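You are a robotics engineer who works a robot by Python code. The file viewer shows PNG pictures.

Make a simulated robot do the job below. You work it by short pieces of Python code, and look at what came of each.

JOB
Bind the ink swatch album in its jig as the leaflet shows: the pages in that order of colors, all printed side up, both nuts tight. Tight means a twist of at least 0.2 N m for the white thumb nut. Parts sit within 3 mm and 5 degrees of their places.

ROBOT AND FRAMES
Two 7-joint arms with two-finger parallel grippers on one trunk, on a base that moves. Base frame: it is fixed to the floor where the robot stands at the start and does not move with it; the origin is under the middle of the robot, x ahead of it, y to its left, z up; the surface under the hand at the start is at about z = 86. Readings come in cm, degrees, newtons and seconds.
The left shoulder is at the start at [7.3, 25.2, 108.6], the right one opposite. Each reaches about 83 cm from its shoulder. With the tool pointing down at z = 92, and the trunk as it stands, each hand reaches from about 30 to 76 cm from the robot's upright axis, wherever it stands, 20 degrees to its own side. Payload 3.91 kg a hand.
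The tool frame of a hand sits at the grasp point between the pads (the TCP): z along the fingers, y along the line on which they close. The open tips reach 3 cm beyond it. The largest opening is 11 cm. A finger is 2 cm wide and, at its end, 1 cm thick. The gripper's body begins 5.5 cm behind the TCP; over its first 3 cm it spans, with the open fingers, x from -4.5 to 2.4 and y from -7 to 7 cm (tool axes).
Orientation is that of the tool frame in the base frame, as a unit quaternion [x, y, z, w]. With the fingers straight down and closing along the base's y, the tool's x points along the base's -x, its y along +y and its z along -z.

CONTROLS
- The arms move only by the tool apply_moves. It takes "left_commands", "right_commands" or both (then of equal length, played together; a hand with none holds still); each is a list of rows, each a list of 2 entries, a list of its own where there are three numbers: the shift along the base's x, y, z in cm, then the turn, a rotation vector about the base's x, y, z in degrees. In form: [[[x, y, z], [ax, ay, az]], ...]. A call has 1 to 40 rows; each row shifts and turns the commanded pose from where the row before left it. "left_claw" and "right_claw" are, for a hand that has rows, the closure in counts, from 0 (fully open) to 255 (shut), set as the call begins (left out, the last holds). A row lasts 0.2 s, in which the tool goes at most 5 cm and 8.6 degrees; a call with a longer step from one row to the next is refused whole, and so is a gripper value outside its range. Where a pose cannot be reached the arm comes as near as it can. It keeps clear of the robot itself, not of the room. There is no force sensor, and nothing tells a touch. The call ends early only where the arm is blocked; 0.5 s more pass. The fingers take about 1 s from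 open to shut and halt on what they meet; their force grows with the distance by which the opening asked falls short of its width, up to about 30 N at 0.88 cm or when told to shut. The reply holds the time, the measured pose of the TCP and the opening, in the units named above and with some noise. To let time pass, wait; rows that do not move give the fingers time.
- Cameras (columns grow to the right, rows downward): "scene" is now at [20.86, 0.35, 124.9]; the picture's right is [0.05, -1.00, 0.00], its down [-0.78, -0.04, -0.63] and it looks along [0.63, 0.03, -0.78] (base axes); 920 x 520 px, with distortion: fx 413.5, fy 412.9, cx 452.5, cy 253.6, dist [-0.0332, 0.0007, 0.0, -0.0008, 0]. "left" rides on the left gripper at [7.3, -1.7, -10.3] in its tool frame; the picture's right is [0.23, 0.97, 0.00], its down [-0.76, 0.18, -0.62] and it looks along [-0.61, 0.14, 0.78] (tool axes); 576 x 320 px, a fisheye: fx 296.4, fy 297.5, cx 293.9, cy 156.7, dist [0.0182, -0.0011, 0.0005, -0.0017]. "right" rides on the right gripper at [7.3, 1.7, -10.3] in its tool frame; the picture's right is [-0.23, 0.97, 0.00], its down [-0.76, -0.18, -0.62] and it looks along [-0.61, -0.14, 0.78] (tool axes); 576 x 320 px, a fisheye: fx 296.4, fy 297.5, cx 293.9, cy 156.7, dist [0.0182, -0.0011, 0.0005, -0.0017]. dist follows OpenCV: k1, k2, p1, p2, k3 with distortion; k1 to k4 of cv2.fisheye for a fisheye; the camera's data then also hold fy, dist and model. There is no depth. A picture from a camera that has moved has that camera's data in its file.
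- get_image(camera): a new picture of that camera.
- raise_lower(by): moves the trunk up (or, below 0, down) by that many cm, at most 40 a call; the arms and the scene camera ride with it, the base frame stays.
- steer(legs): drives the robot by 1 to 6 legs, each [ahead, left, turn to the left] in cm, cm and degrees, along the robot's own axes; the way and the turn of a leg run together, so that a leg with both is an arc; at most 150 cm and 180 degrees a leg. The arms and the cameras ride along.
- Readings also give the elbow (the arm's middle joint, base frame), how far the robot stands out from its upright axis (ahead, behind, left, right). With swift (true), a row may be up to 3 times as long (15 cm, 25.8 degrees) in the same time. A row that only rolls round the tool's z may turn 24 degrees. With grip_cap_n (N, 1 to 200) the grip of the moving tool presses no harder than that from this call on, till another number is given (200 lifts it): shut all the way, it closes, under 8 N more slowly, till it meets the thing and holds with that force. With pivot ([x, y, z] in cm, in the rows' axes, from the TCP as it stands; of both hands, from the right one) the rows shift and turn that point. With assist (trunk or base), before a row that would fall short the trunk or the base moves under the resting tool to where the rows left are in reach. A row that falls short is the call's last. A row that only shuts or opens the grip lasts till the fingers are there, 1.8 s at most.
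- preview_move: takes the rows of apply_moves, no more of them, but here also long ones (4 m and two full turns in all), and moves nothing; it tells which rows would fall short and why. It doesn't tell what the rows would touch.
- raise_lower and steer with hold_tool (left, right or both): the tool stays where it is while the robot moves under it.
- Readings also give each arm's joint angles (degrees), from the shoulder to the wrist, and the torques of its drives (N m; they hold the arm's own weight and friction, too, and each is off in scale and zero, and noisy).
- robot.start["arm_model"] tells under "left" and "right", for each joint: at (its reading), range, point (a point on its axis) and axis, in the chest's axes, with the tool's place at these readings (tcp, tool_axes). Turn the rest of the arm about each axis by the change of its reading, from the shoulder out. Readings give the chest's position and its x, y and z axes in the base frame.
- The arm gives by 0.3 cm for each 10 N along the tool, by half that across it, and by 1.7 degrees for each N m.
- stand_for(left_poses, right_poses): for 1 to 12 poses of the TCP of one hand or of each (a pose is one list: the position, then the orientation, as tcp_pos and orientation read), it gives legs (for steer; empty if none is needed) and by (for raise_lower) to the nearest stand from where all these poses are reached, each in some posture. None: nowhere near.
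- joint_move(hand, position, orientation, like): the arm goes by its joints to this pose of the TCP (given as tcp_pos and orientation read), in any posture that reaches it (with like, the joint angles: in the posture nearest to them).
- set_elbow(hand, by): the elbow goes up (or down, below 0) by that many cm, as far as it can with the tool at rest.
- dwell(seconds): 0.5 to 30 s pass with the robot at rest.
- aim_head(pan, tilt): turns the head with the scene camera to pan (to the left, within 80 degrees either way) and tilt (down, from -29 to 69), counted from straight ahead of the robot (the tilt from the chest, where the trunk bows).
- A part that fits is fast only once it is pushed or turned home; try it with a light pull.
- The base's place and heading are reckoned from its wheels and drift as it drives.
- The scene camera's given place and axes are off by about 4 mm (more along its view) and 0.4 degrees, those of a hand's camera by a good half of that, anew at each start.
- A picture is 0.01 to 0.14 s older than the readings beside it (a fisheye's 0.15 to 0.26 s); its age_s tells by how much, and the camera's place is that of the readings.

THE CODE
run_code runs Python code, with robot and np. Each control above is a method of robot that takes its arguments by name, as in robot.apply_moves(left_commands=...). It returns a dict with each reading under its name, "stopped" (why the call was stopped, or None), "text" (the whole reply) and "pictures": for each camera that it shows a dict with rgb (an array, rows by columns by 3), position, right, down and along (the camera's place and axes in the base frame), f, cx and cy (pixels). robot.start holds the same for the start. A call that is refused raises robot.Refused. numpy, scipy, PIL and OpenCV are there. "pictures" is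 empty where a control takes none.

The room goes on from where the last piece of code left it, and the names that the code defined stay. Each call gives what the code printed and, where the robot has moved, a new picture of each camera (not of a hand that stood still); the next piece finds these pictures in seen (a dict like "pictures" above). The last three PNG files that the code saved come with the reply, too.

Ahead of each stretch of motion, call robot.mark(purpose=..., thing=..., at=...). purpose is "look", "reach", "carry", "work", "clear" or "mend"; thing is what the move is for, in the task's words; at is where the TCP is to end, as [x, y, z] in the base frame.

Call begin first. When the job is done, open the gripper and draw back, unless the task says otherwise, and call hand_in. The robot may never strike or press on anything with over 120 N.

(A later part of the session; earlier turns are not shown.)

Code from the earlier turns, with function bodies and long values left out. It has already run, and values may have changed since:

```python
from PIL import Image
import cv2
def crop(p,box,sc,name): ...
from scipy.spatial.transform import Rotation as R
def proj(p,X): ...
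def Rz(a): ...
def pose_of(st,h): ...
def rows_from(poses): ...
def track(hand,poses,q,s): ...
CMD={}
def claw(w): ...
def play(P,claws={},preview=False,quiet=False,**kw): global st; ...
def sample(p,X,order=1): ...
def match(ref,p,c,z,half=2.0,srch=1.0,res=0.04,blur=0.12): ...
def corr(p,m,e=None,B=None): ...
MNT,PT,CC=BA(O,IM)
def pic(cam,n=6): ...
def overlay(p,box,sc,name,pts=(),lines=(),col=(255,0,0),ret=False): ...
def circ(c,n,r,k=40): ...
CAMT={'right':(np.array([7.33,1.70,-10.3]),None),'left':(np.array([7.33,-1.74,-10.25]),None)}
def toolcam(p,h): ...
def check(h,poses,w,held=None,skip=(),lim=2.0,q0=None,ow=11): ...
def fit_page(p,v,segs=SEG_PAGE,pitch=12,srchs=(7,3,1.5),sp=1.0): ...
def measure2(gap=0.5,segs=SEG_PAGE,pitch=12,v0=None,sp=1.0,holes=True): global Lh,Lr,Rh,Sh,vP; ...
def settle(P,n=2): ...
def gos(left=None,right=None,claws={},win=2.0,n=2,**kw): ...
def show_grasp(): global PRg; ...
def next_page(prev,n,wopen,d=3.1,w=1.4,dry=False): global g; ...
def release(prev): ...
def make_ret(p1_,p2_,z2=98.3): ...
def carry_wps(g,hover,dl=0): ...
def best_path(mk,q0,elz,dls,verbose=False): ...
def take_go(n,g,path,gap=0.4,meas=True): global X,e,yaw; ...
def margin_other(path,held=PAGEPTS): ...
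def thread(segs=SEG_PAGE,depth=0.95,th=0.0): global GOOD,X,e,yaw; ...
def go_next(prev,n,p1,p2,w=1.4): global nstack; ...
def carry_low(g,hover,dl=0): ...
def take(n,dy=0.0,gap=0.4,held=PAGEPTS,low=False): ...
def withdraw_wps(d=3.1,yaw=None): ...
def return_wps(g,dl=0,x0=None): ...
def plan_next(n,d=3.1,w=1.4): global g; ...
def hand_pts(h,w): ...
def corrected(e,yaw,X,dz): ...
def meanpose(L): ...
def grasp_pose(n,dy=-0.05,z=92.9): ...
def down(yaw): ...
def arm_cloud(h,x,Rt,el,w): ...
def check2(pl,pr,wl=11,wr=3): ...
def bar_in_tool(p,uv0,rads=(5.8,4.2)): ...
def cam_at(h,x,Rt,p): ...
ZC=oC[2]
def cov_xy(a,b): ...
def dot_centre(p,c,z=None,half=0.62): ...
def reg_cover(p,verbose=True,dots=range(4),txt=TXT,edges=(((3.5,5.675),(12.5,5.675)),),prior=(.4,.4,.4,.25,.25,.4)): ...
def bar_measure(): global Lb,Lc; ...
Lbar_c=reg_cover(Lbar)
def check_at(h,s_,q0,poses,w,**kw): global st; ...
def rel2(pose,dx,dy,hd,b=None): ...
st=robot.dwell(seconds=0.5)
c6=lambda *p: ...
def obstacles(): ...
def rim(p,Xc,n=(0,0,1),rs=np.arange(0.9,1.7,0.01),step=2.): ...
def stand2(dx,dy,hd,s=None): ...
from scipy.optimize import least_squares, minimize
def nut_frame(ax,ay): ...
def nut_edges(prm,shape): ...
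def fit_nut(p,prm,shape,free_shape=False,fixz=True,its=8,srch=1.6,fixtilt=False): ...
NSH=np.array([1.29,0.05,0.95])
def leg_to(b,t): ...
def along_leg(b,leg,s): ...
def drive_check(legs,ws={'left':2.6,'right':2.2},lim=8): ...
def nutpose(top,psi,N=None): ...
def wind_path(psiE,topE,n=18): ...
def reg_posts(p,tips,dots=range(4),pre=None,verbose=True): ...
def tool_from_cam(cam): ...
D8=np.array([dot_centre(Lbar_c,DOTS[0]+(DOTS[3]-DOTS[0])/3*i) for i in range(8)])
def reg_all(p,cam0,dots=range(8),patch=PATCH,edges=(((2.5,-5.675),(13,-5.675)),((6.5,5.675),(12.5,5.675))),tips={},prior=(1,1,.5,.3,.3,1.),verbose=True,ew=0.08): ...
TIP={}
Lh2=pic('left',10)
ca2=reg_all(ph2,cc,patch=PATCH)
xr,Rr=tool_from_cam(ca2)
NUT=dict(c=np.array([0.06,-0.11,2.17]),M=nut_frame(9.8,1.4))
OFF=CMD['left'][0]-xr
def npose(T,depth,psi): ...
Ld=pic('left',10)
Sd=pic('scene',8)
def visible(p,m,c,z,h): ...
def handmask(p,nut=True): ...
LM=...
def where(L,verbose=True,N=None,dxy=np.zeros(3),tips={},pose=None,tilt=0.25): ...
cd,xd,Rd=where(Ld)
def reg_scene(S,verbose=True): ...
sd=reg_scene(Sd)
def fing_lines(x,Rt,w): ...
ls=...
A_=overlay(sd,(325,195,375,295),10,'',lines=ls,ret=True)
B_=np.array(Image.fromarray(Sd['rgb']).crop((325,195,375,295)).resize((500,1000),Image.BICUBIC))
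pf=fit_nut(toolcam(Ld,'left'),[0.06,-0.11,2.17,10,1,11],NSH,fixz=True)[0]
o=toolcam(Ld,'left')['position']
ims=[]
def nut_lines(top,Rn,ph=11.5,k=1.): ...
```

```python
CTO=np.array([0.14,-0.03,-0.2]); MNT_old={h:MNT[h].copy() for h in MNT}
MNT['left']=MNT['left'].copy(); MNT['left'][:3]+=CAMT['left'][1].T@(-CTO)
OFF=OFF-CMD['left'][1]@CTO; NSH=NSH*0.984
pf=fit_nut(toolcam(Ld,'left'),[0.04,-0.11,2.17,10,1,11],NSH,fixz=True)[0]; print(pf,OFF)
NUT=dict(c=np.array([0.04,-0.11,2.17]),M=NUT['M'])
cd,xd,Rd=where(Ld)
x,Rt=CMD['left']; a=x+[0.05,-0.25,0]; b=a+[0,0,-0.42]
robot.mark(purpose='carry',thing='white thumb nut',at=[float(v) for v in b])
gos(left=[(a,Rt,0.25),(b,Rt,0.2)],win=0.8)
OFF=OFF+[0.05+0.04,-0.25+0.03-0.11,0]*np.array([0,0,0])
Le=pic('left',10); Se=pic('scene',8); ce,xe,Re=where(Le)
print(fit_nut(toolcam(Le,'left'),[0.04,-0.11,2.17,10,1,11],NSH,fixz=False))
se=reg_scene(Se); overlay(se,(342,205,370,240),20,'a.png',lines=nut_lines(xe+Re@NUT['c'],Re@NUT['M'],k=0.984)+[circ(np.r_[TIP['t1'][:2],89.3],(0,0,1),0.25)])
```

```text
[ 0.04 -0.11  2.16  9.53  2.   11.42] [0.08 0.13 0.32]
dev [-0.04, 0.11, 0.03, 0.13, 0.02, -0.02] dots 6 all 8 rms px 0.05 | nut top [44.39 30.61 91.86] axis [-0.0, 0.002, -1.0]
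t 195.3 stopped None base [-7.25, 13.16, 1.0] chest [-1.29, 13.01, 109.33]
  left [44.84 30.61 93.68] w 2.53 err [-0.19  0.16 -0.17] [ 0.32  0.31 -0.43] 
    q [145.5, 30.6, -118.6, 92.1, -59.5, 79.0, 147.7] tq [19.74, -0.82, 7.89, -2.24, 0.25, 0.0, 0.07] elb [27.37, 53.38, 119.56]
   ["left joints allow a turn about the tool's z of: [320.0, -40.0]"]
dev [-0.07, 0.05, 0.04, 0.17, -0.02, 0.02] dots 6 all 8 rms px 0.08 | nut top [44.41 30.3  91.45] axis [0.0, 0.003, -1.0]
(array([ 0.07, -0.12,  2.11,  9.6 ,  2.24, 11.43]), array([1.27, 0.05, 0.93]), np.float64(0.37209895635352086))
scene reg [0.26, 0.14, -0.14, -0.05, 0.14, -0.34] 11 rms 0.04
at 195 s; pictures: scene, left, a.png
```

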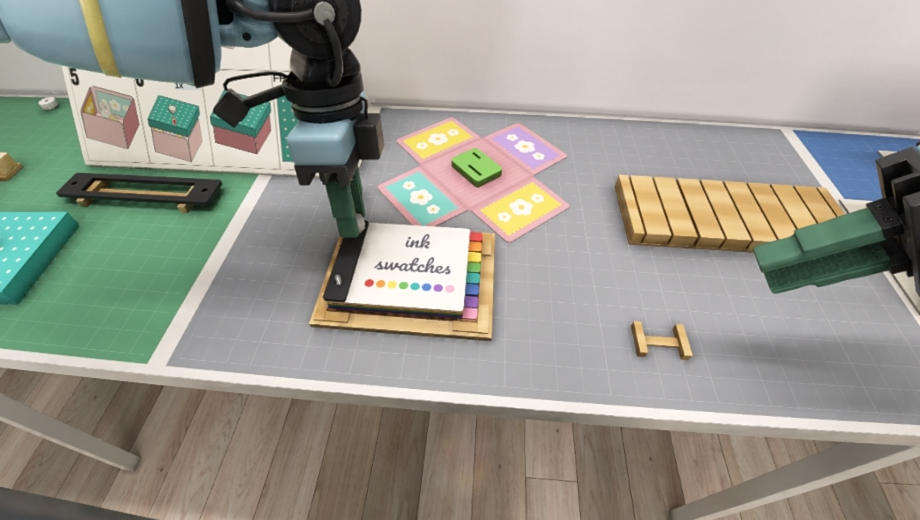

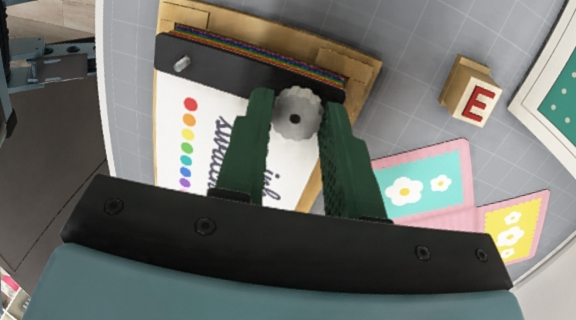

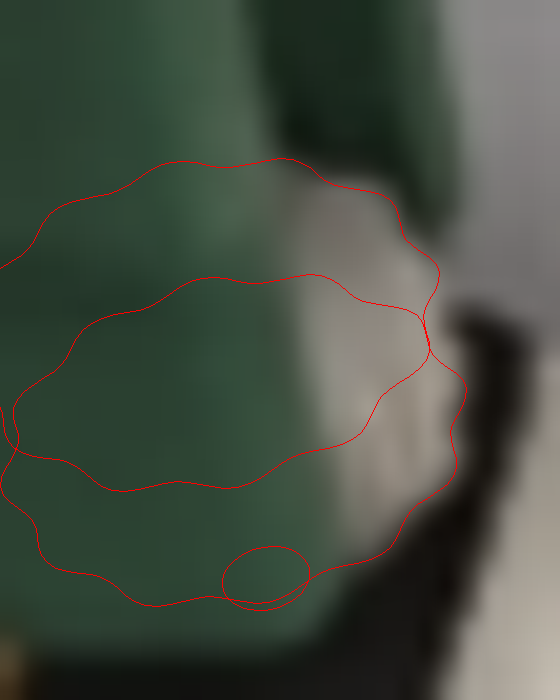

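```python
x,Rt=CMD['left']; b=x+[0.02,0.05,-0.4]
robot.mark(purpose='carry',thing='white thumb nut',at=[float(v) for v in b])
gos(left=[(b,Rt,0.2)],win=0.8)
Le=pic('left',10); Se=pic('scene',8); ce,xe,Re=where(Le)
print(fit_nut(toolcam(Le,'left'),[0.04,-0.11,2.17,10,1,11],NSH,fixz=False))
crop(Le,(255,75,340,155),10,'a.png')
```

```text
t 196.4 stopped None base [-7.25, 13.16, 1.0] chest [-1.3, 13.01, 109.33]
  left [44.82 30.65 93.31] w 2.53 err [-0.23  0.15 -0.14] [-0.23  0.03 -0.37] 
    q [145.2, 31.0, -118.7, 92.5, -59.8, 78.4, 147.7] tq [19.17, -0.8, 7.63, -1.98, 0.24, -0.18, 0.07] elb [27.41, 53.42, 119.25]
   ["left joints allow a turn about the tool's z of: [320.0, -40.0]"]
dev [-0.07, 0.07, 0.09, -0.08, 0.12, -0.16] dots 5 all 8 rms px 0.06 | nut top [44.42 30.36 91.1 ] axis [-0.002, -0.001, -1.0]
(array([ 0.07, -0.12,  2.1 ,  9.48,  3.74, 12.06]), array([1.27, 0.05, 0.93]), np.float64(0.3668109828563975))
at 196 s; pictures: scene, left, a.png
```

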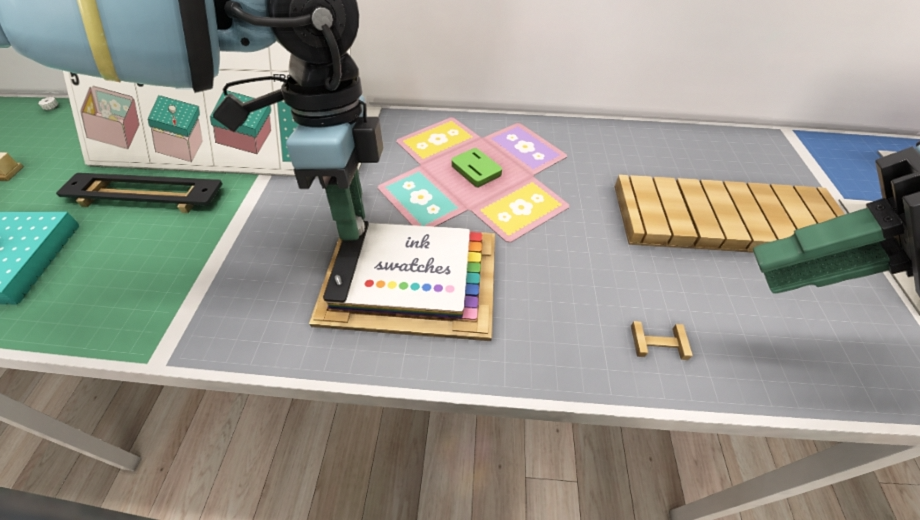

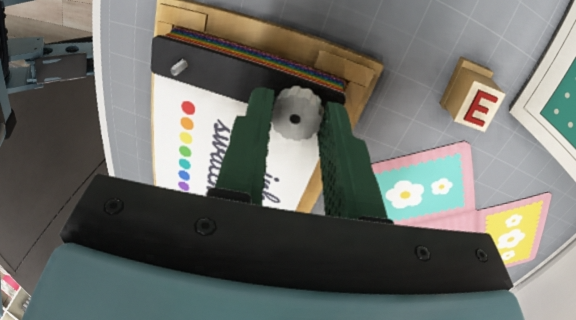

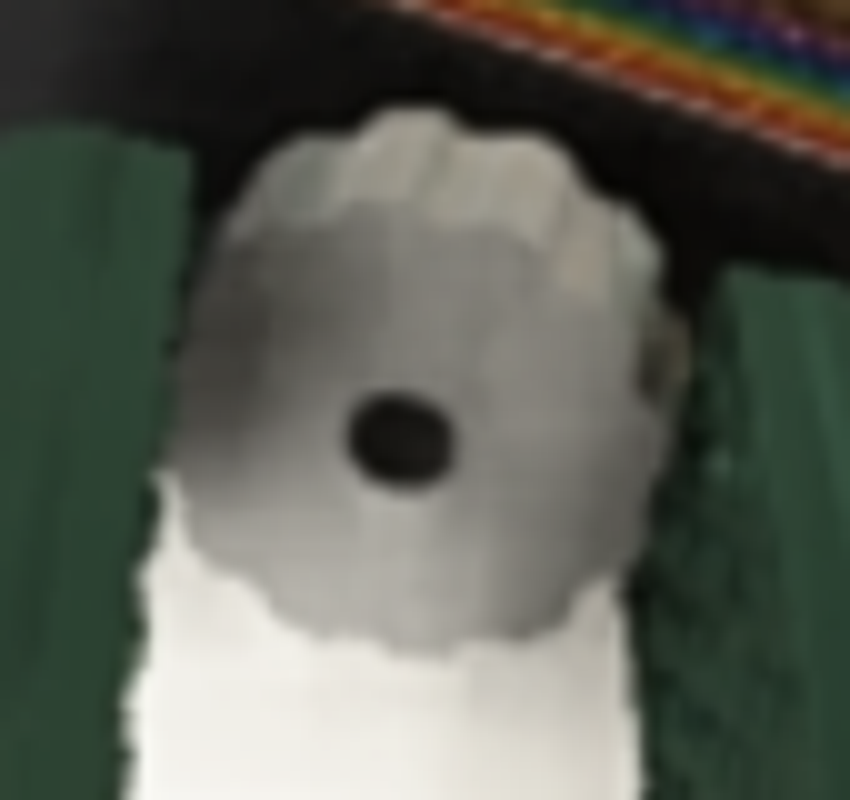

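```python
def stroke_poses(dpsi,dz,dz0=0.,step=8.0,N=None,dxy=(0,0)):
    N=NUT if N is None else N; x,Rt=CMD['left']; c=x+Rt@N['c']; n=int(np.ceil(abs(dpsi)/step))+1
    w=np.ones(n); w[0]=w[-1]=0.5; s=np.r_[0,np.cumsum(w)/w.sum()]; out=[]
    for i,u in enumerate(s):
        Rr=Rz(dpsi*u)@Rt; out.append((c+[dxy[0]*u,dxy[1]*u,dz*u+dz0*min(i,2)/2]-Rr@N['c'],Rr))
    return out
P=stroke_poses(-112,-0.05,-0.12)
robot.mark(purpose='work',thing='white thumb nut (far post)',at=[float(v) for v in P[-1][0]])
play(settle({'left':P},2))
Lf=pic('left',10); Sf=pic('scene',8); crop(Lf,(0,0,576,320),2,'a.png'); crop(Sf,(310,170,400,260),10,'b.png')
cf,xf,Rf=where(Lf)
print(fit_nut(toolcam(Lf,'left'),[0.04,-0.11,2.17,10,1,11],NSH,fixz=False))
```

```text
t 200.1 stopped None base [-7.25, 13.16, 1.0] chest [-1.33, 12.99, 109.59]
  left [44.24 30.12 93.34] w 2.52 err [-0.24  0.16  0.06] [-0.29 -0.23 -0.55] 
    q [141.8, 29.8, -111.9, 100.7, -78.9, 84.4, 50.7] tq [17.97, 0.23, 6.87, -1.45, 0.24, 0.21, 0.06] elb [28.66, 52.89, 118.47]
   ["left joints allow a turn about the tool's z of: [220.0, -120.0]"]
dev [-0.09, 0.09, 0.27, -0.15, 0.03, -0.35] dots 5 all 14 rms px 0.06 | nut top [44.42 30.37 91.11] axis [-0.001, -0.003, -1.0]
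(array([ 0.09, -0.12,  2.06,  8.98,  3.69, 11.93]), array([1.27, 0.05, 0.93]), np.float64(0.38018816068686717))
at 200 s; pictures: scene, left, a.png, b.png
```

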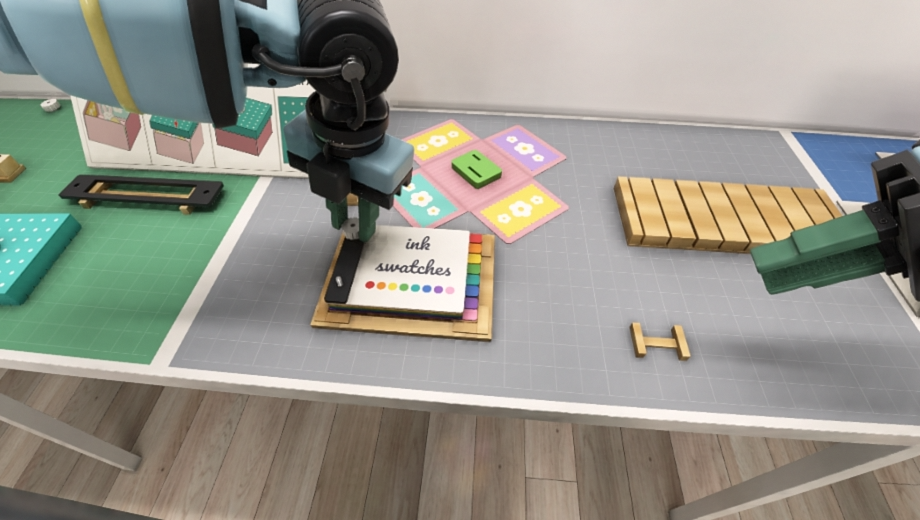

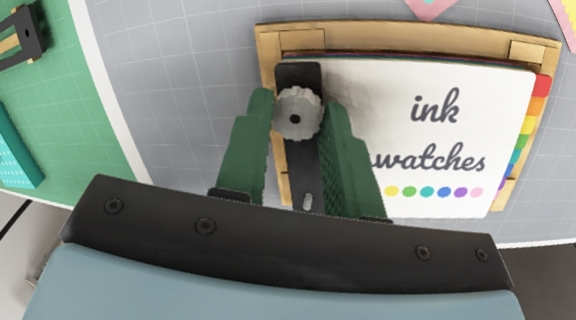

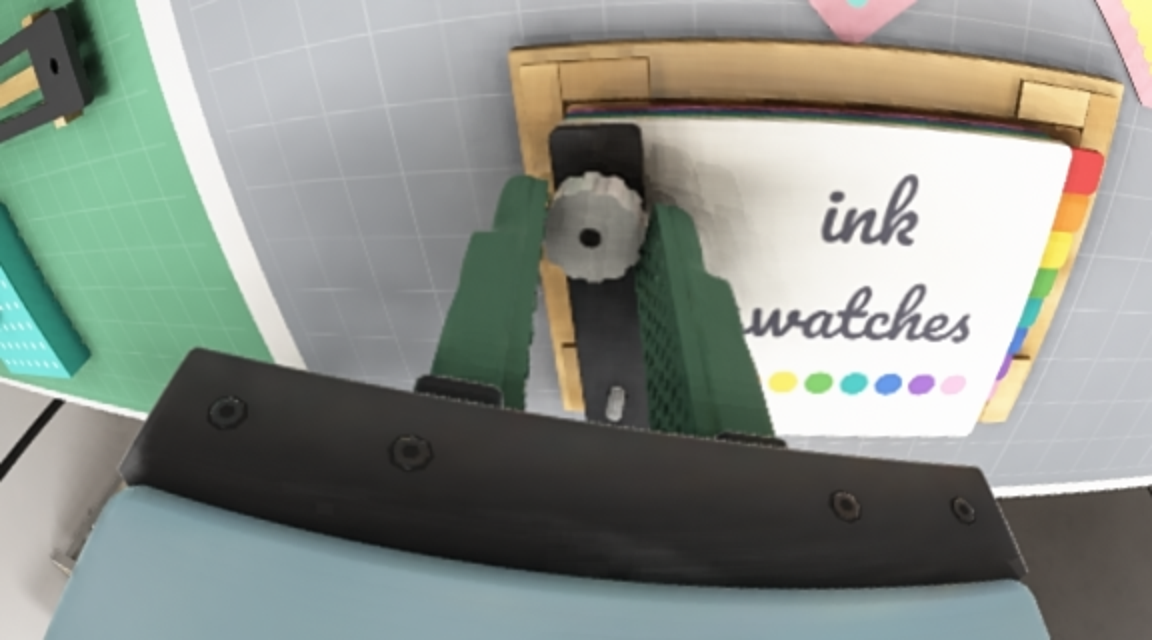

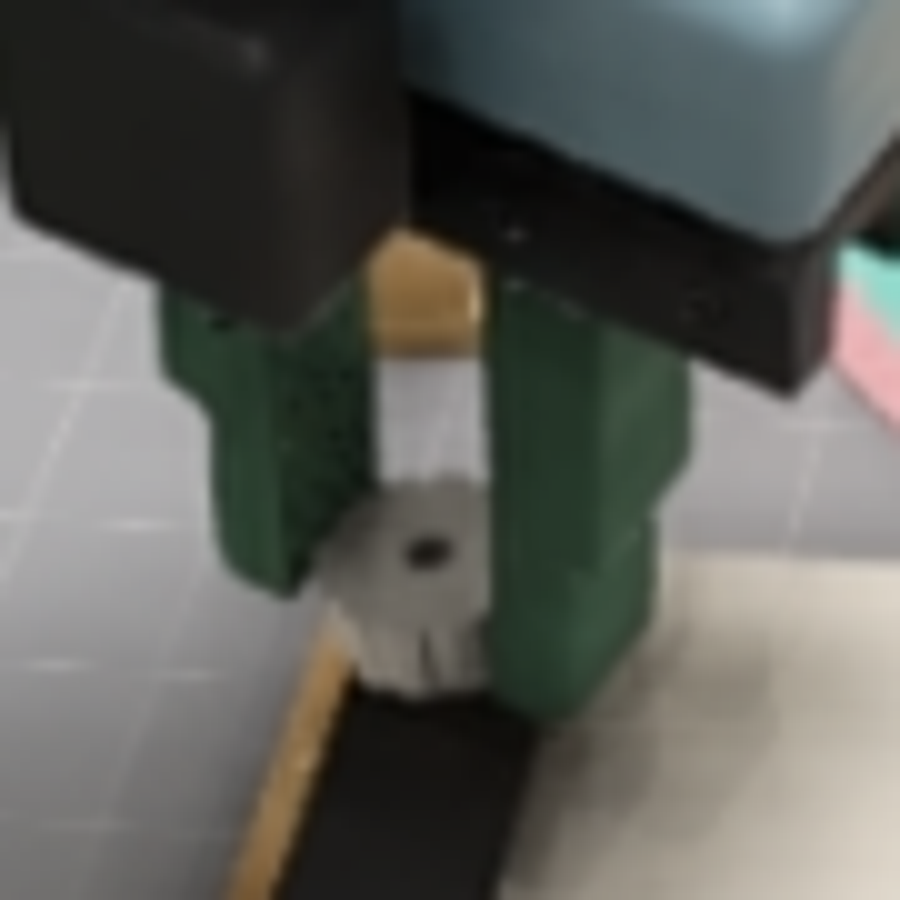

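```python
P=stroke_poses(-192,-0.06,0.05)
tr=track('left',P,np.array(st['left_joint angles']),st); print(tr[-1][0].round(0))
if tr[-1][0][6]>-168:
    robot.mark(purpose='work',thing='white thumb nut (far post)',at=[float(v) for v in P[-1][0]])
    play(settle({'left':P},2),grip_cap_n=16)
    Lg=pic('left',10); Sg=pic('scene',8); crop(Lg,(0,0,576,320),2,'a.png'); crop(Sg,(310,170,400,260),10,'b.png')
    cg,xg,Rg=where(Lg)
    print(fit_nut(toolcam(Lg,'left'),[0.04,-0.11,2.17,10,1,11],NSH,fixz=False))
```

```text
[ 132.   40.  -99.   99.  -74.   80. -150.]
t 205.5 stopped None base [-7.25, 13.16, 1.0] chest [-1.45, 13.06, 109.51]
  left [44.51 31.17 93.31] w 2.55 err [-0.27  0.31  0.04] [ 0.04 -0.31 -0.31] 
    q [132.0, 40.9, -99.2, 99.6, -74.3, 80.7, -150.4] tq [18.17, -0.48, 7.58, -0.53, 0.2, -0.14, 0.11] elb [26.23, 58.38, 113.06]
   ["left joints allow a turn about the tool's z of: [20.0, -340.0]"]
dev [-0.06, 0.06, 0.16, 0.14, -0.05, 0.06] dots 6 all 16 rms px 0.06 | nut top [44.43 30.36 90.99] axis [0.001, 0.002, -1.0]
(array([ 0.07, -0.11,  2.13, 10.31,  2.8 , 11.08]), array([1.27, 0.05, 0.93]), np.float64(0.26227121430689154))
at 206 s; pictures: scene, left, a.png, b.png
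```

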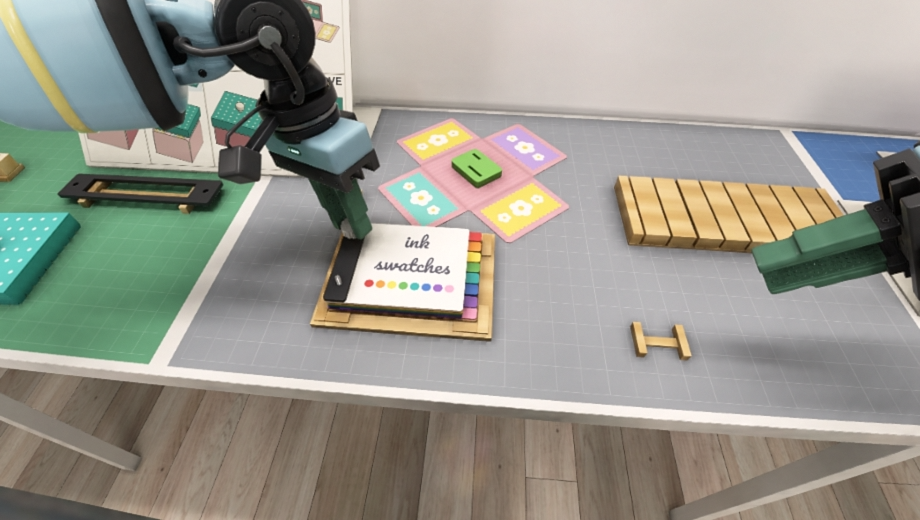

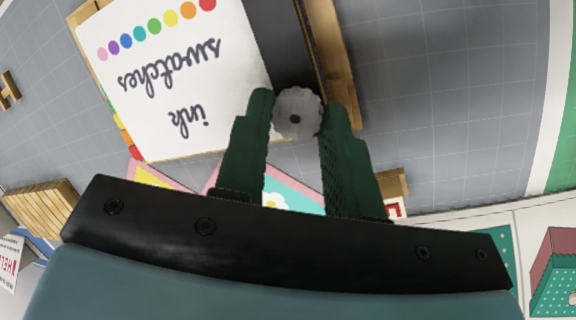

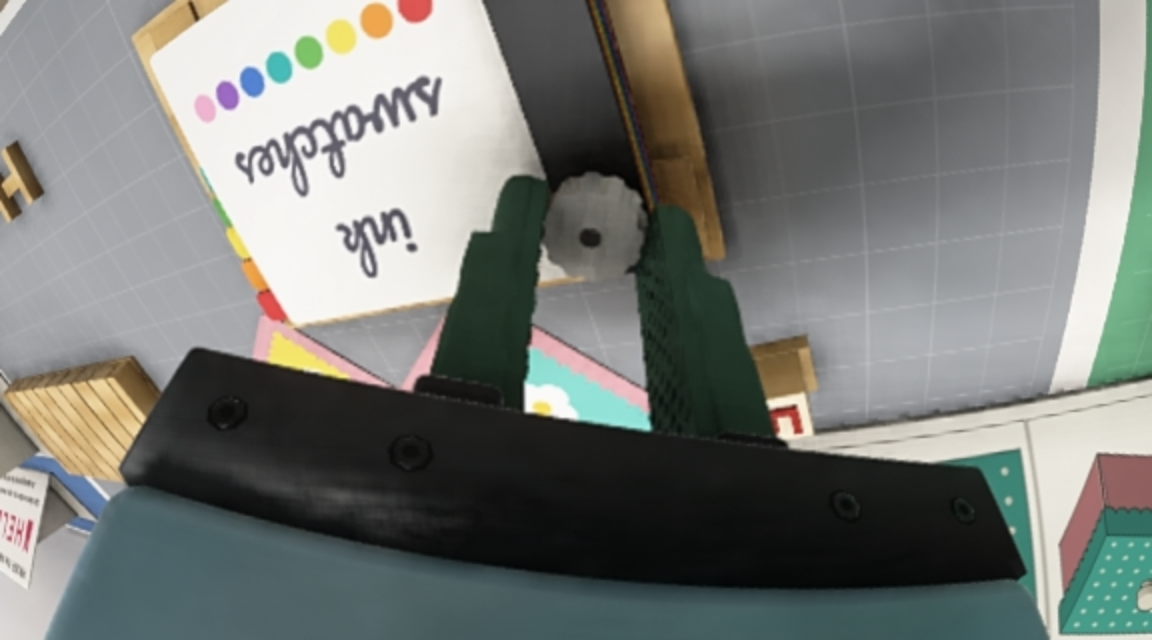

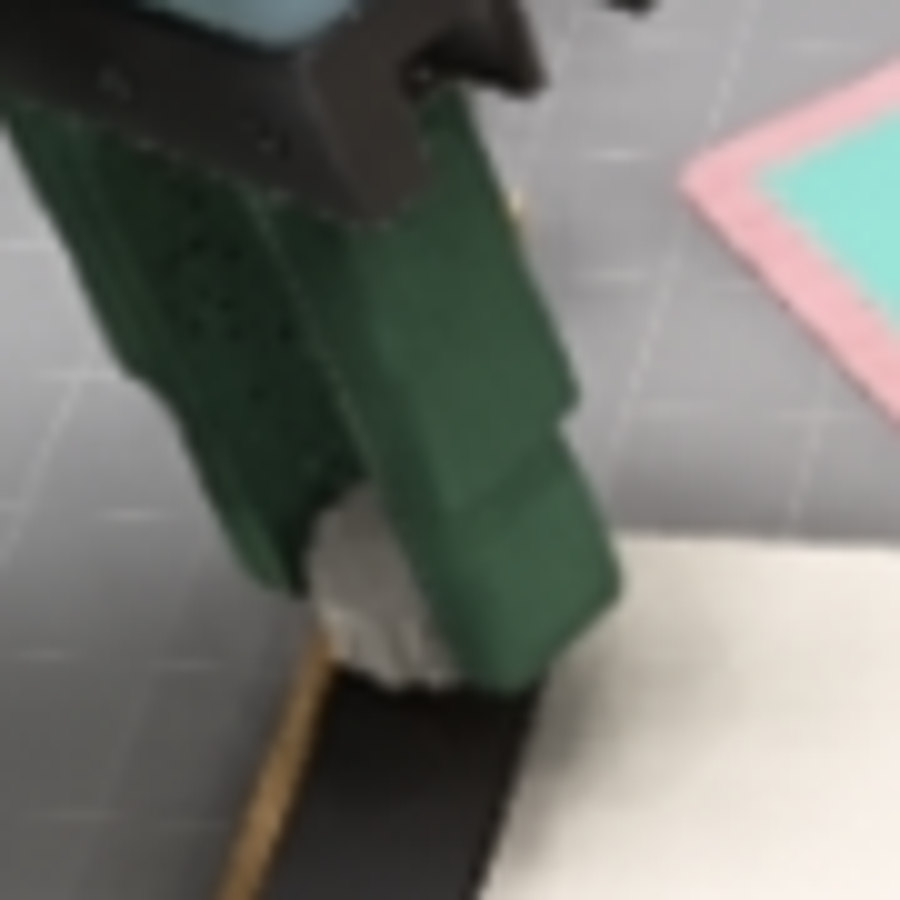

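```python
AX1=np.array([44.43,30.36])+OFF[:2]-[-0.06,0.065]; ztop=91.02; print(AX1)
def vpose(ax,ztop,psi,cz=1.9): return np.array([ax[0],ax[1],ztop+cz+OFF[2]-0.04]),down(psi)
def ramp(total,step):
    n=int(np.ceil(abs(total)/step))+1; w=np.ones(n); w[0]=w[-1]=0.5; return np.r_[0,np.cumsum(w)/w.sum()]
x,Rt=CMD['left']; c0=x+Rt@NUT['c']; psi_now=278-112-192; print(np.abs(Rt-down(psi_now)@NUT['M'].T).max())
psiW=282; xe,Re_=vpose(AX1,ztop,psiW); ce_=np.array([0,0,1.9]); c1=xe+Re_@ce_; P=[(x,Rt)]
for u in ramp(psiW-psi_now,21):
    v=min(1,u/0.6); v=3*v*v-2*v**3
    Rr=down(psi_now+(psiW-psi_now)*u)@R.from_rotvec(R.from_matrix(NUT['M'].T).as_rotvec()*(1-v)).as_matrix()
    cc_=NUT['c']*(1-v)+ce_*v; P.append((c0*(1-v)+c1*v-Rr@cc_,Rr))
P[1]=P[0]
tr=check('left',P,3.7,lim=1.5,skip=('t1',)); print(max(np.linalg.norm(r_[1]) for r_ in rows_from(P)))
robot.mark(purpose='work',thing='white thumb nut (far post)',at=[float(v) for v in P[-1][0]])
play(settle({'left':P},1),{'left':claw(3.7)},swift=True)
Lw=pic('left',10); Sw=pic('scene',8); crop(Lw,(230,60,370,200),7,'a.png'); crop(Sw,(310,170,400,260),10,'b.png')
pw=fit_nut(toolcam(Lw,'left'),[0.0,0,1.9,0,0,3],NSH,fixz=False); print(pw)
cw,xw,Rw=where(Lw,N=dict(c=pw[0][:3],M=np.eye(3)))
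```

```text
[44.57 30.43]
3.885780586188048e-16
rows 17 near: {('fing', 'stack'): (0.87, 5.5)}
  q end [ 152.   30. -126.  100.  -66.   68.  159.] min|j6| 68 maxerr 0.00
20.61622521997907
t 209.7 stopped None base [-7.25, 13.16, 1.0] chest [-1.34, 13.02, 109.71]
  left [44.33 30.74 93.23] w 3.73 err [-0.24  0.31  0.03] [-0.07 -0.09 -0.14] 
    q [148.5, 32.2, -121.6, 101.4, -69.0, 71.0, 159.9] tq [18.76, -0.62, 7.81, -2.32, 0.09, -0.04, 0.03] elb [26.59, 54.1, 120.94]
   ["left joints allow a turn about the tool's z of: [330.0, -20.0]"]
(array([ -0.01,  -0.01,   1.96,  -1.21,   1.35, -10.41]), array([1.27, 0.05, 0.93]), np.float64(0.294553233542888))
dev [-0.04, 0.15, 0.18, 0.11, 0.02, 0.04] dots 4 all 6 rms px 0.06 | nut top [44.44 30.44 91.1 ] axis [-0.0, 0.002, -1.0]
at 210 s; pictures: scene, left, a.png, b.png
```

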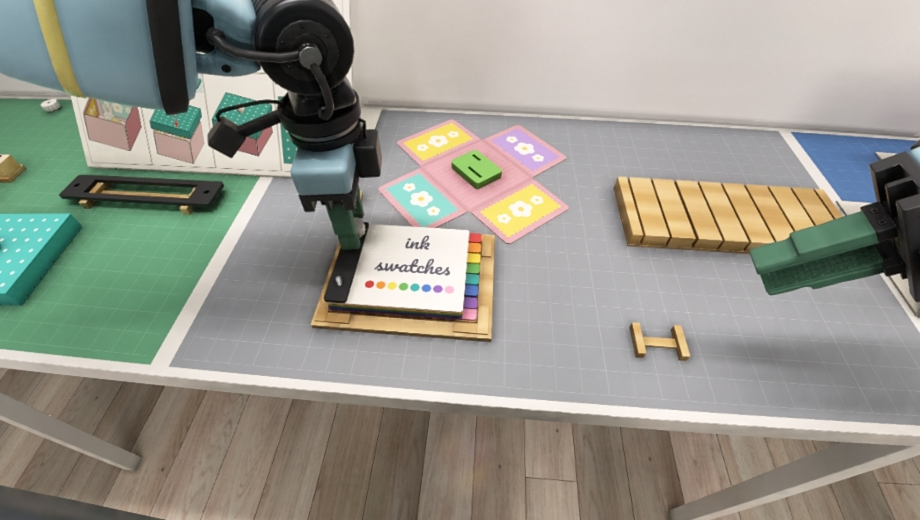

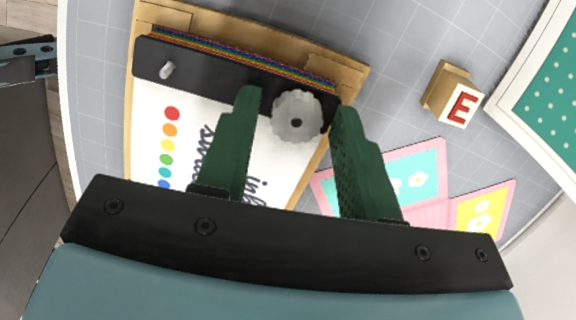

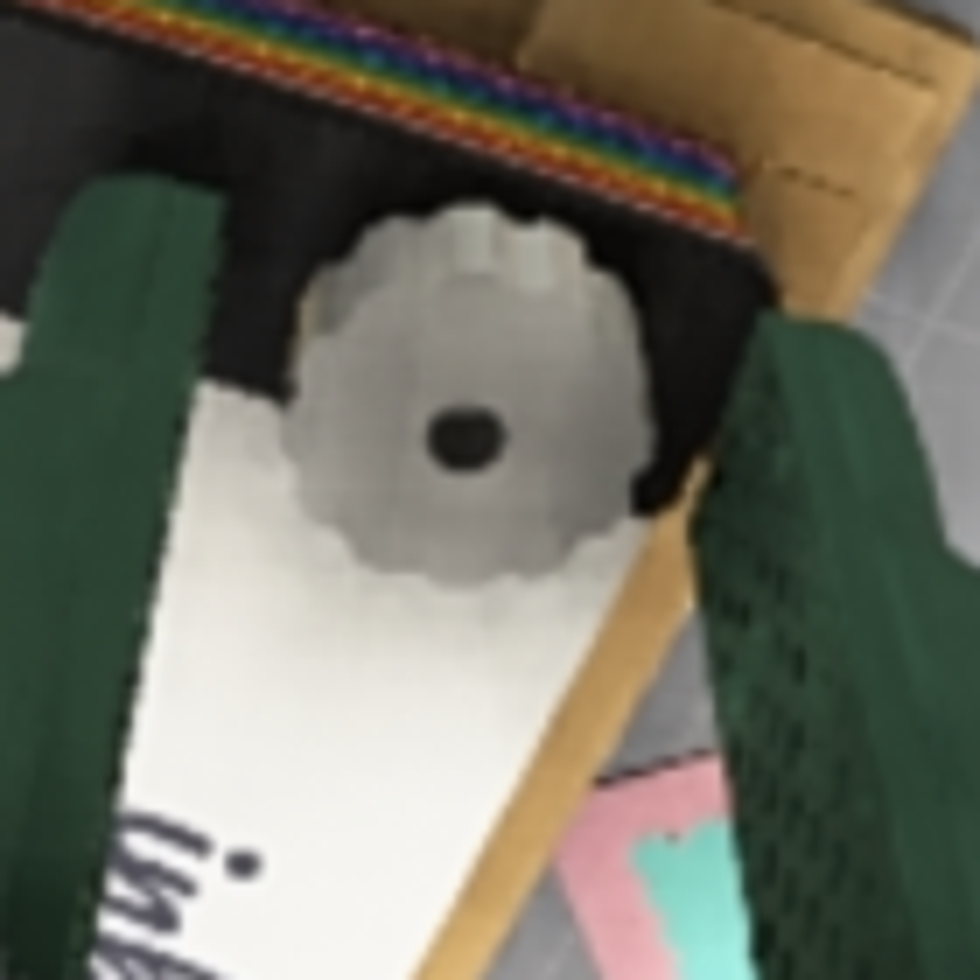

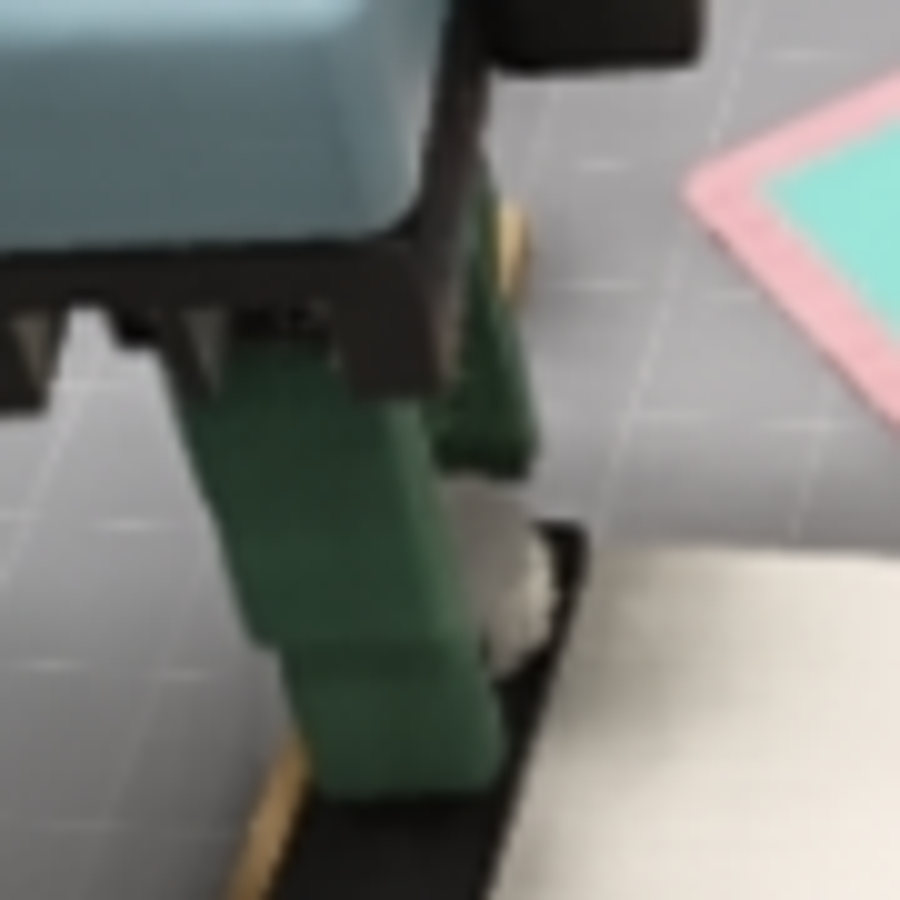

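```python
def roll_poses(dpsi,dz,step=18,still=0):
    x,Rt=CMD['left']; return [(x,Rt)]*still+[(x+[0,0,dz*u],Rz(dpsi*u)@Rt) for u in ramp(dpsi,step)]
def tq7(n=8):
    v=[]
    for i in range(n):
        g=robot.get_image(camera='left'); v.append(g['left_joint torques'] if 'left_joint torques' in g else [np.nan]*7)
    return np.mean(v,0)
def phase(L,ph0,cz=2.0):
    best=None
    for d in (0,10,20):
        r_=fit_nut(toolcam(L,'left'),[-0.03,0,cz,0,1,ph0+d],NSH,fixz=True,its=5)
        if best is None or r_[2]<best[2]: best=r_
    return best
print(tq7())
robot.mark(purpose='work',thing='white thumb nut (far post)',at=[float(v) for v in CMD['left'][0]])
P=roll_poses(-110,-0.1,still=2)
play(settle({'left':P},1),{'left':255},swift=True,grip_cap_n=16)
La=pic('left',8); r_=phase(La,-10); print(r_,tq7()); _=where(La,N=dict(c=r_[0][:3],M=np.eye(3)))
crop(La,(230,60,370,200),7,'a.png')
```

```text
[nan nan nan nan nan nan nan]
t 212.7 stopped None base [-7.25, 13.16, 1.0] chest [-1.45, 12.99, 109.53]
  left [44.46 30.61 93.08] w 2.46 err [-0.11  0.18 -0.02] [ 0.    0.   -0.26] 
    q [140.9, 35.2, -110.7, 101.2, -75.4, 78.6, 52.4] tq [18.91, -0.18, 8.57, -1.81, -0.04, -0.02, 0.05] elb [27.01, 55.83, 117.44]
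   ["left joints allow a turn about the tool's z of: [220.0, -130.0]"]
(array([  0.02,  -0.02,   1.99,  -0.44,   1.25, -10.85]), array([1.27, 0.05, 0.93]), np.float64(0.3413135176448075)) [nan nan nan nan nan nan nan]
dev [1.31, 1.84, 4.13, 4.55, -2.41, 3.04] dots 5 all 6 rms px 2.79 | nut top [45.9  32.31 94.93] axis [0.04, 0.08, -0.996]
at 213 s; pictures: scene, left, a.png
```

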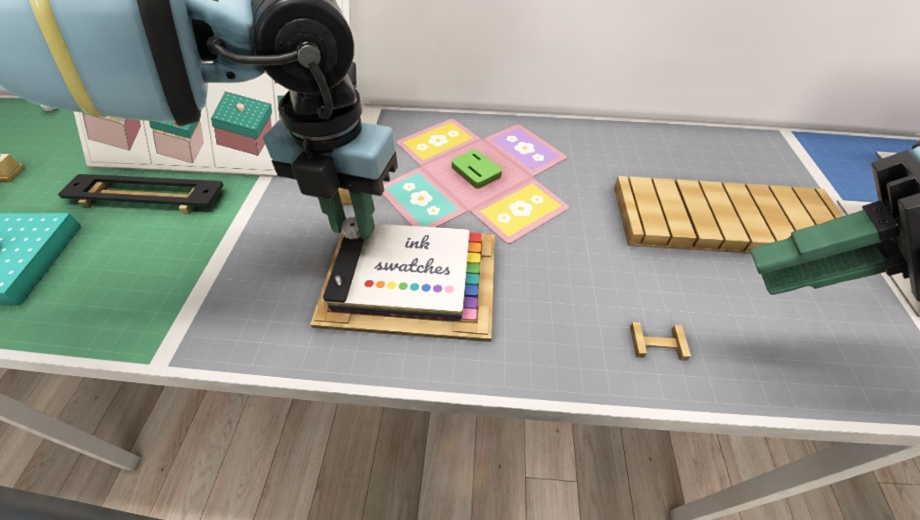

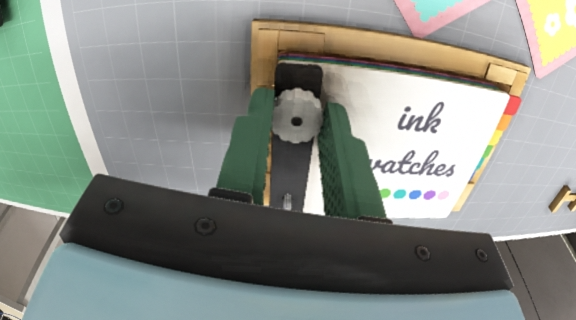

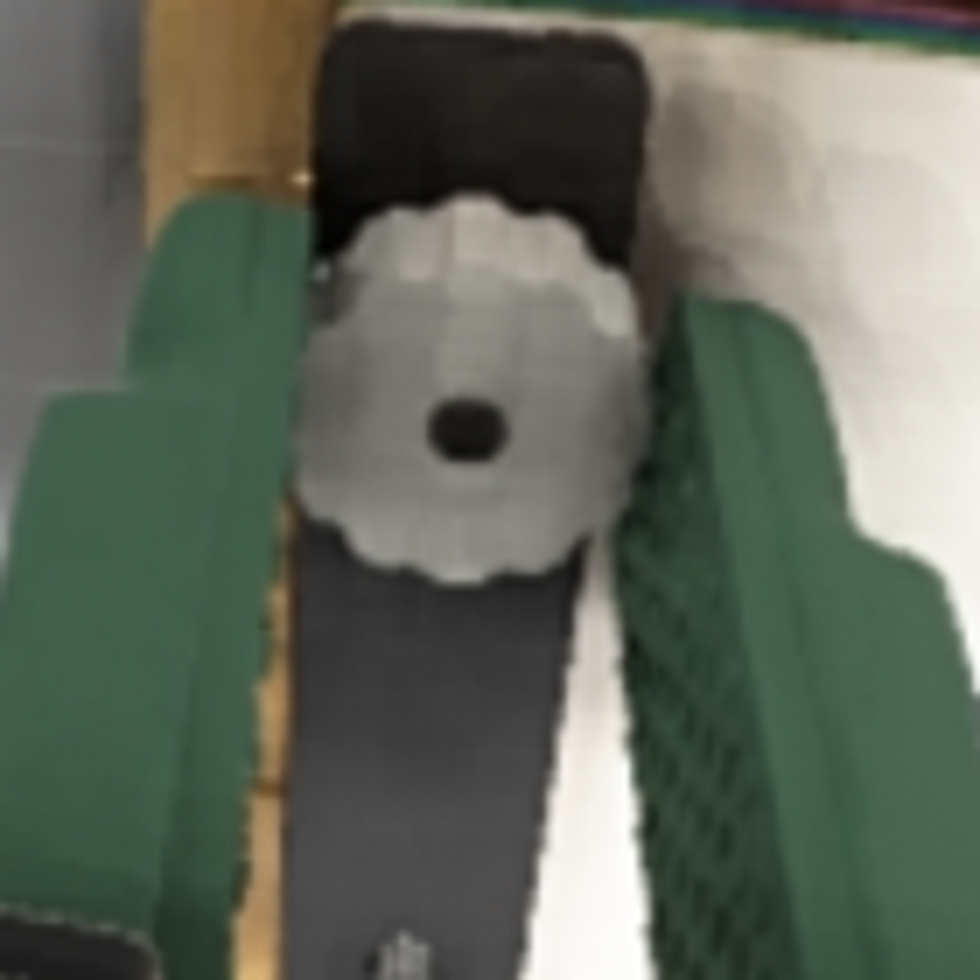

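```python
def where(L,verbose=True,N=None,dxy=np.zeros(3),tips={},pose=None,tilt=0.25):
    N=NUT if N is None else N; x,Rt=CMD['left'] if pose is None else pose
    cam=cam_at('left',x-OFF+dxy,Rz(-0.6)@Rt,L); m=handmask(L)
    for it in range(3):
        X_=[];U=[];sg=[]
        for d_ in D8:
            if visible(cam,m,d_,ZC,0.65):
                q=dot_centre(cam,d_)
                if np.linalg.norm(q-d_)<(0.45 if it==0 else 0.15): X_.append(d_); U.append(proj(cam,q)); sg.append(.15)
        nd=len(X_)
        for ref,c,z,h in LM:
            if visible(cam,m,c,z,h+0.05):
                q,sc=match(ref,cam,c,z,h,0.45 if it==0 else 0.2,0.025,0.07)
                if q is not None and sc>0.85: X_.append(np.r_[c,z]); U.append(proj(cam,q)); sg.append(.25)
        for k,u in tips.items(): X_.append(TIP[k]); U.append(u); sg.append(.3)
        if len(X_)<3: print('too few features'); return cam,None,None
        X_=np.array(X_);U=np.array(U);sg=np.array(sg); c0=x-OFF
        def mk(v):
            Rv=R.from_rotvec(np.radians(v[3:])).as_matrix(); return cam_at('left',c0+v[:3],Rv@Rz(-0.6)@Rt,L)
        f=lambda v:np.r_[((proj(mk(v),X_).reshape(-1,2)-U)/sg[:,None]).ravel(),v/np.array([.5,.5,.5,tilt,tilt,.7])]
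        s=least_squares(f,np.zeros(6),loss='soft_l1'); cam=mk(s.x)
    xr,Rr=tool_from_cam(cam); top=xr+Rr@N['c']; n=Rr@N['M'][:,2]
    if verbose: print('dev',s.x.round(2).tolist(),'dots',nd,'all',len(X_),'rms px %.2f'%np.sqrt(((proj(cam,X_)-U)**2).mean()),'| nut top',top,'axis',n.round(3).tolist())
    return cam,xr,Rr
Nv=dict(c=r_[0][:3],M=np.eye(3)); _=where(La,N=Nv); ph_prev=r_[0][5]
def turn_on(segs,dz):
    global ph_prev,La
    for d in segs:
        play(settle({'left':roll_poses(d,dz*abs(d)/360)},1),swift=True,quiet=True)
        La=pic('left',8); r_=phase(La,ph_prev); dph=(r_[0][5]-ph_prev+15)%30-15; ph_prev=r_[0][5]
        t7=st['left_joint torques'][6]; er=np.degrees(R.from_matrix(pose_of(st,'left')[1]@CMD['left'][1].T).as_rotvec())[2]
        print('t',st['time_s'],'j7',st['left_joint angles'][6],'tq',st['left_joint torques'],'w',st['left_gripper_width'],'lag %.2f'%er,'slip %.1f'%dph,r_[0][:5],st['stopped'])
        where(La,N=dict(c=r_[0][:3],M=np.eye(3)))
        if abs(dph)>2.5 or abs(t7-0.06)>0.12 or st['stopped']: return True
    return False
robot.mark(purpose='work',thing='white thumb nut (far post)',at=[float(v) for v in CMD['left'][0]])
print(turn_on([-106,-106],-0.15))
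crop(La,(230,60,370,200),7,'a.png')
```

```text
dev [-0.12, 0.04, 0.16, 0.01, 0.04, 3.6] dots 4 all 12 rms px 0.05 | nut top [44.4  30.35 90.95] axis [-0.001, 0.0, -1.0]
t 214.4 j7 -52.6 tq [18.4, -0.05, 8.35, -1.06, 0.02, -0.11, 0.05] w 2.46 lag -0.24 slip -0.5 [ 0.02 -0.02  2.   -0.38  1.43] None
too few features
t 216.1 j7 -157.9 tq [17.51, -0.72, 7.75, -0.7, -0.02, -0.03, 0.02] w 2.46 lag -0.13 slip 0.8 [ 0.03 -0.02  2.   -0.6   1.58] None
dev [-0.76, 0.46, -0.1, -0.07, 0.0, 3.85] dots 4 all 4 rms px 0.78 | nut top [43.7  30.75 90.59] axis [0.0, -0.001, -1.0]
False
at 216 s; pictures: scene, left, a.png
```

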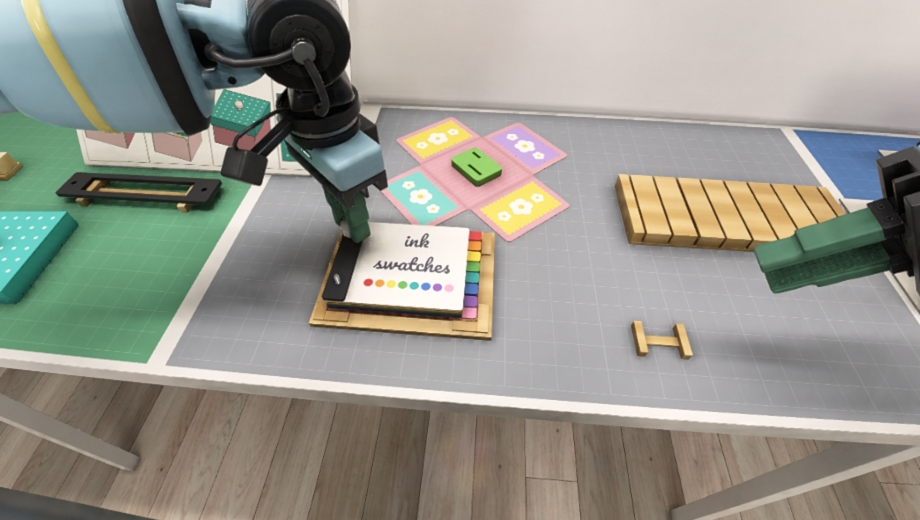

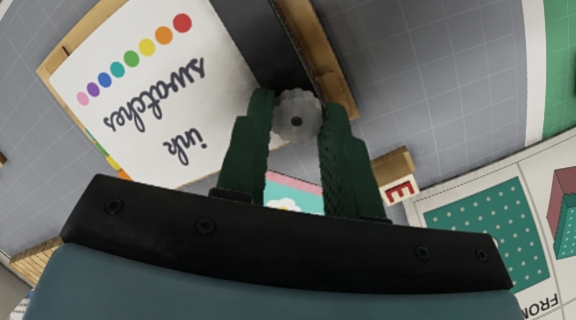

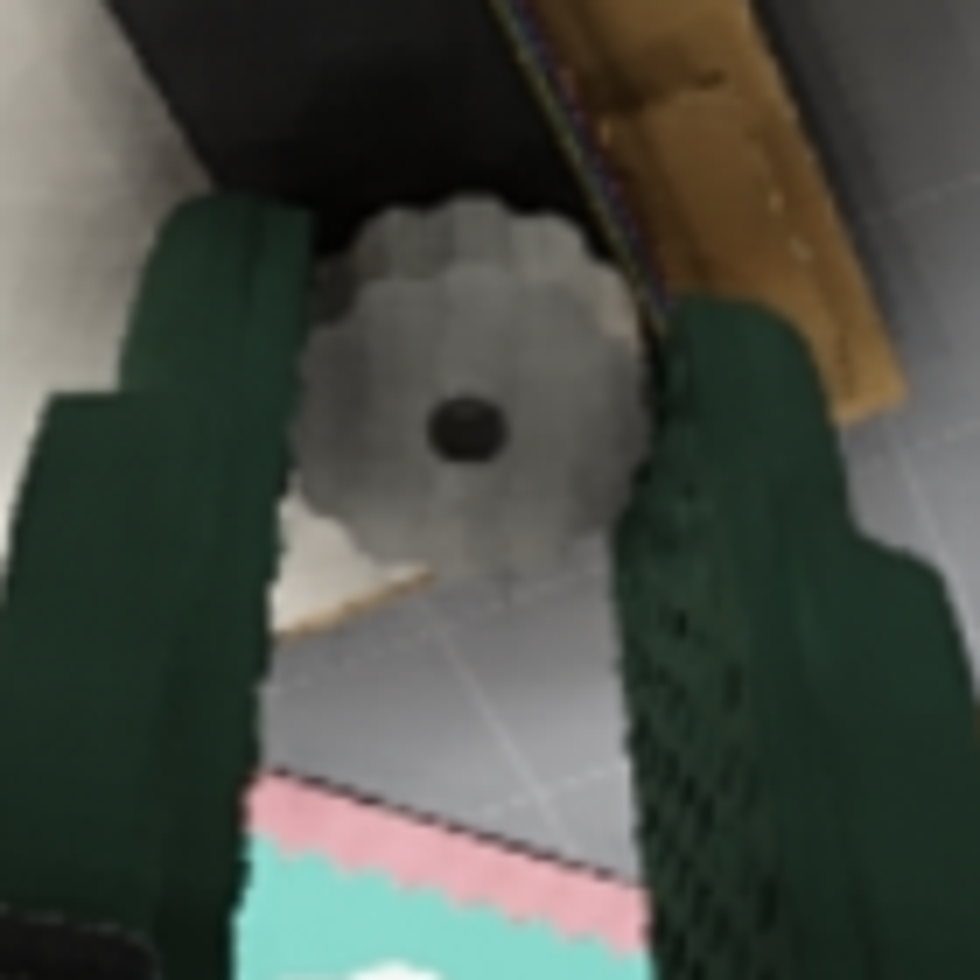

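```python
def where2(L,N,verbose=True):
    x,Rt=CMD['left']; best=None
    for dy in (0,2,4,6,-2,-4):
        cam=cam_at('left',x-OFF+[-0.07,0.07,0.12],Rz(-0.6+dy)@Rt,L)
        v=[sample(cam,d_[None,None],1)[0,0].min() if 0<proj(cam,d_)[1]<319 else 255 for d_ in D8]; sc=np.sum(v)
        if best is None or sc<best[0]: best=(sc,dy)
    return where(L,N=N,pose=(x,Rz(best[1])@Rt),dxy=np.array([-0.07,0.07,0.12]),verbose=verbose)
Lb=pic('left',8); r_=phase(Lb,ph_prev); print(r_); _=where2(Lb,dict(c=r_[0][:3],M=np.eye(3)))
```

```text
(array([ 0.03, -0.02,  2.  , -0.58,  1.61, 19.44]), array([1.27, 0.05, 0.93]), np.float64(0.37352898965926634))
dev [-0.01, 0.08, 0.22, -0.11, -0.11, -0.55] dots 8 all 18 rms px 0.06 | nut top [44.45 30.37 90.92] axis [0.002, -0.002, -1.0]
at 216 s; pictures: none, as the robot has not moved
```

```python
def wind_back(dpsi,dz=0.,dxy=(0,0),w=3.5):
    global ph_prev,Lw
    x,Rt=CMD['left']; P=[(x,Rt)]+[(x+np.array([dxy[0],dxy[1],dz])*u,Rz(dpsi*u)@Rt) for u in ramp(dpsi,23)]
    play(settle({'left':P},2),{'left':claw(w)},swift=True,quiet=True)
    Lw=pic('left',8); r_=phase(Lw,0); ph_prev=r_[0][5]
    print('wound: t',st['time_s'],'j7',st['left_joint angles'][6],'tq',st['left_joint torques'],r_[0],st['stopped']); where2(Lw,dict(c=r_[0][:3],M=np.eye(3)))
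def turn_on(segs,dz,grip=None,cap=None):
    global ph_prev,La
    for i,d in enumerate(segs):
        kw={} if (cap is None or i) else {'grip_cap_n':cap}
        play(settle({'left':roll_poses(d,dz*abs(d)/360,still=1 if (grip and not i) else 0)},2),{'left':255} if (grip and not i) else {},swift=True,quiet=True,**kw)
        La=pic('left',8); r_=phase(La,ph_prev); dph=(r_[0][5]-ph_prev+15)%30-15; ph_prev=r_[0][5]
        t7=st['left_joint torques'][6]; er=np.degrees(R.from_matrix(pose_of(st,'left')[1]@CMD['left'][1].T).as_rotvec())[2]
        print('t',st['time_s'],'j7',st['left_joint angles'][6],'tq',st['left_joint torques'],'w',st['left_gripper_width'],'lag %.2f'%er,'slip %.1f'%dph,r_[0][:5],st['stopped'])
        where2(La,dict(c=r_[0][:3],M=np.eye(3)))
        if abs(dph)>2.5 or abs(t7-0.06)>0.12 or st['stopped']: return True
    return False
robot.mark(purpose='work',thing='white thumb nut (far post)',at=[float(v) for v in CMD['left'][0]])
wind_back(322,dz=0.03)
print(turn_on([-107,-107,-108],-0.11,grip=True,cap=16))
crop(La,(230,60,370,200),7,'a.png')
```

```text
wound: t 220.8 j7 160.4 tq [18.53, -1.13, 7.78, -2.66, 0.12, -0.05, 0.1] [ 0.01 -0.08  1.96 -0.21  0.96 11.39] None
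dev [0.05, 0.06, 0.11, 0.04, -0.3, -1.7] dots 4 all 7 rms px 0.07 | nut top [44.47 30.35 90.87] axis [0.005, 0.001, -1.0]
t 223.6 j7 55.4 tq [19.71, -0.26, 8.47, -2.5, -0.55, -0.39, 0.07] w 2.43 lag -0.39 slip 0.1 [ 0.12 -0.03  1.92  0.91  0.51] None
dev [-0.24, 0.04, 0.06, -0.09, 0.02, 0.1] dots 4 all 12 rms px 0.07 | nut top [44.37 30.35 90.84] axis [-0.0, -0.002, -1.0]
t 225.5 j7 -50.6 tq [17.66, -1.86, 8.07, -0.47, 0.53, -0.33, 0.06] w 2.43 lag -0.27 slip 0.5 [ 0.09 -0.01  1.99 -0.34  1.72] None
dev [0.01, 0.22, 0.16, 0.05, 0.04, -1.24] dots 1 all 4 rms px 0.12 | nut top [44.48 30.43 90.82] axis [-0.001, 0.001, -1.0]
t 227.4 j7 -157.9 tq [17.6, 0.59, 7.43, -0.63, 0.0, 0.22, 0.06] w 2.44 lag -0.24 slip -0.5 [ 0.09 -0.02  1.98  0.41  1.09] None
dev [0.07, -0.0, 0.1, 0.0, -0.11, -1.69] dots 8 all 18 rms px 0.06 | nut top [44.48 30.34 90.74] axis [0.002, 0.0, -1.0]
False
at 227 s; pictures: scene, a.png
```

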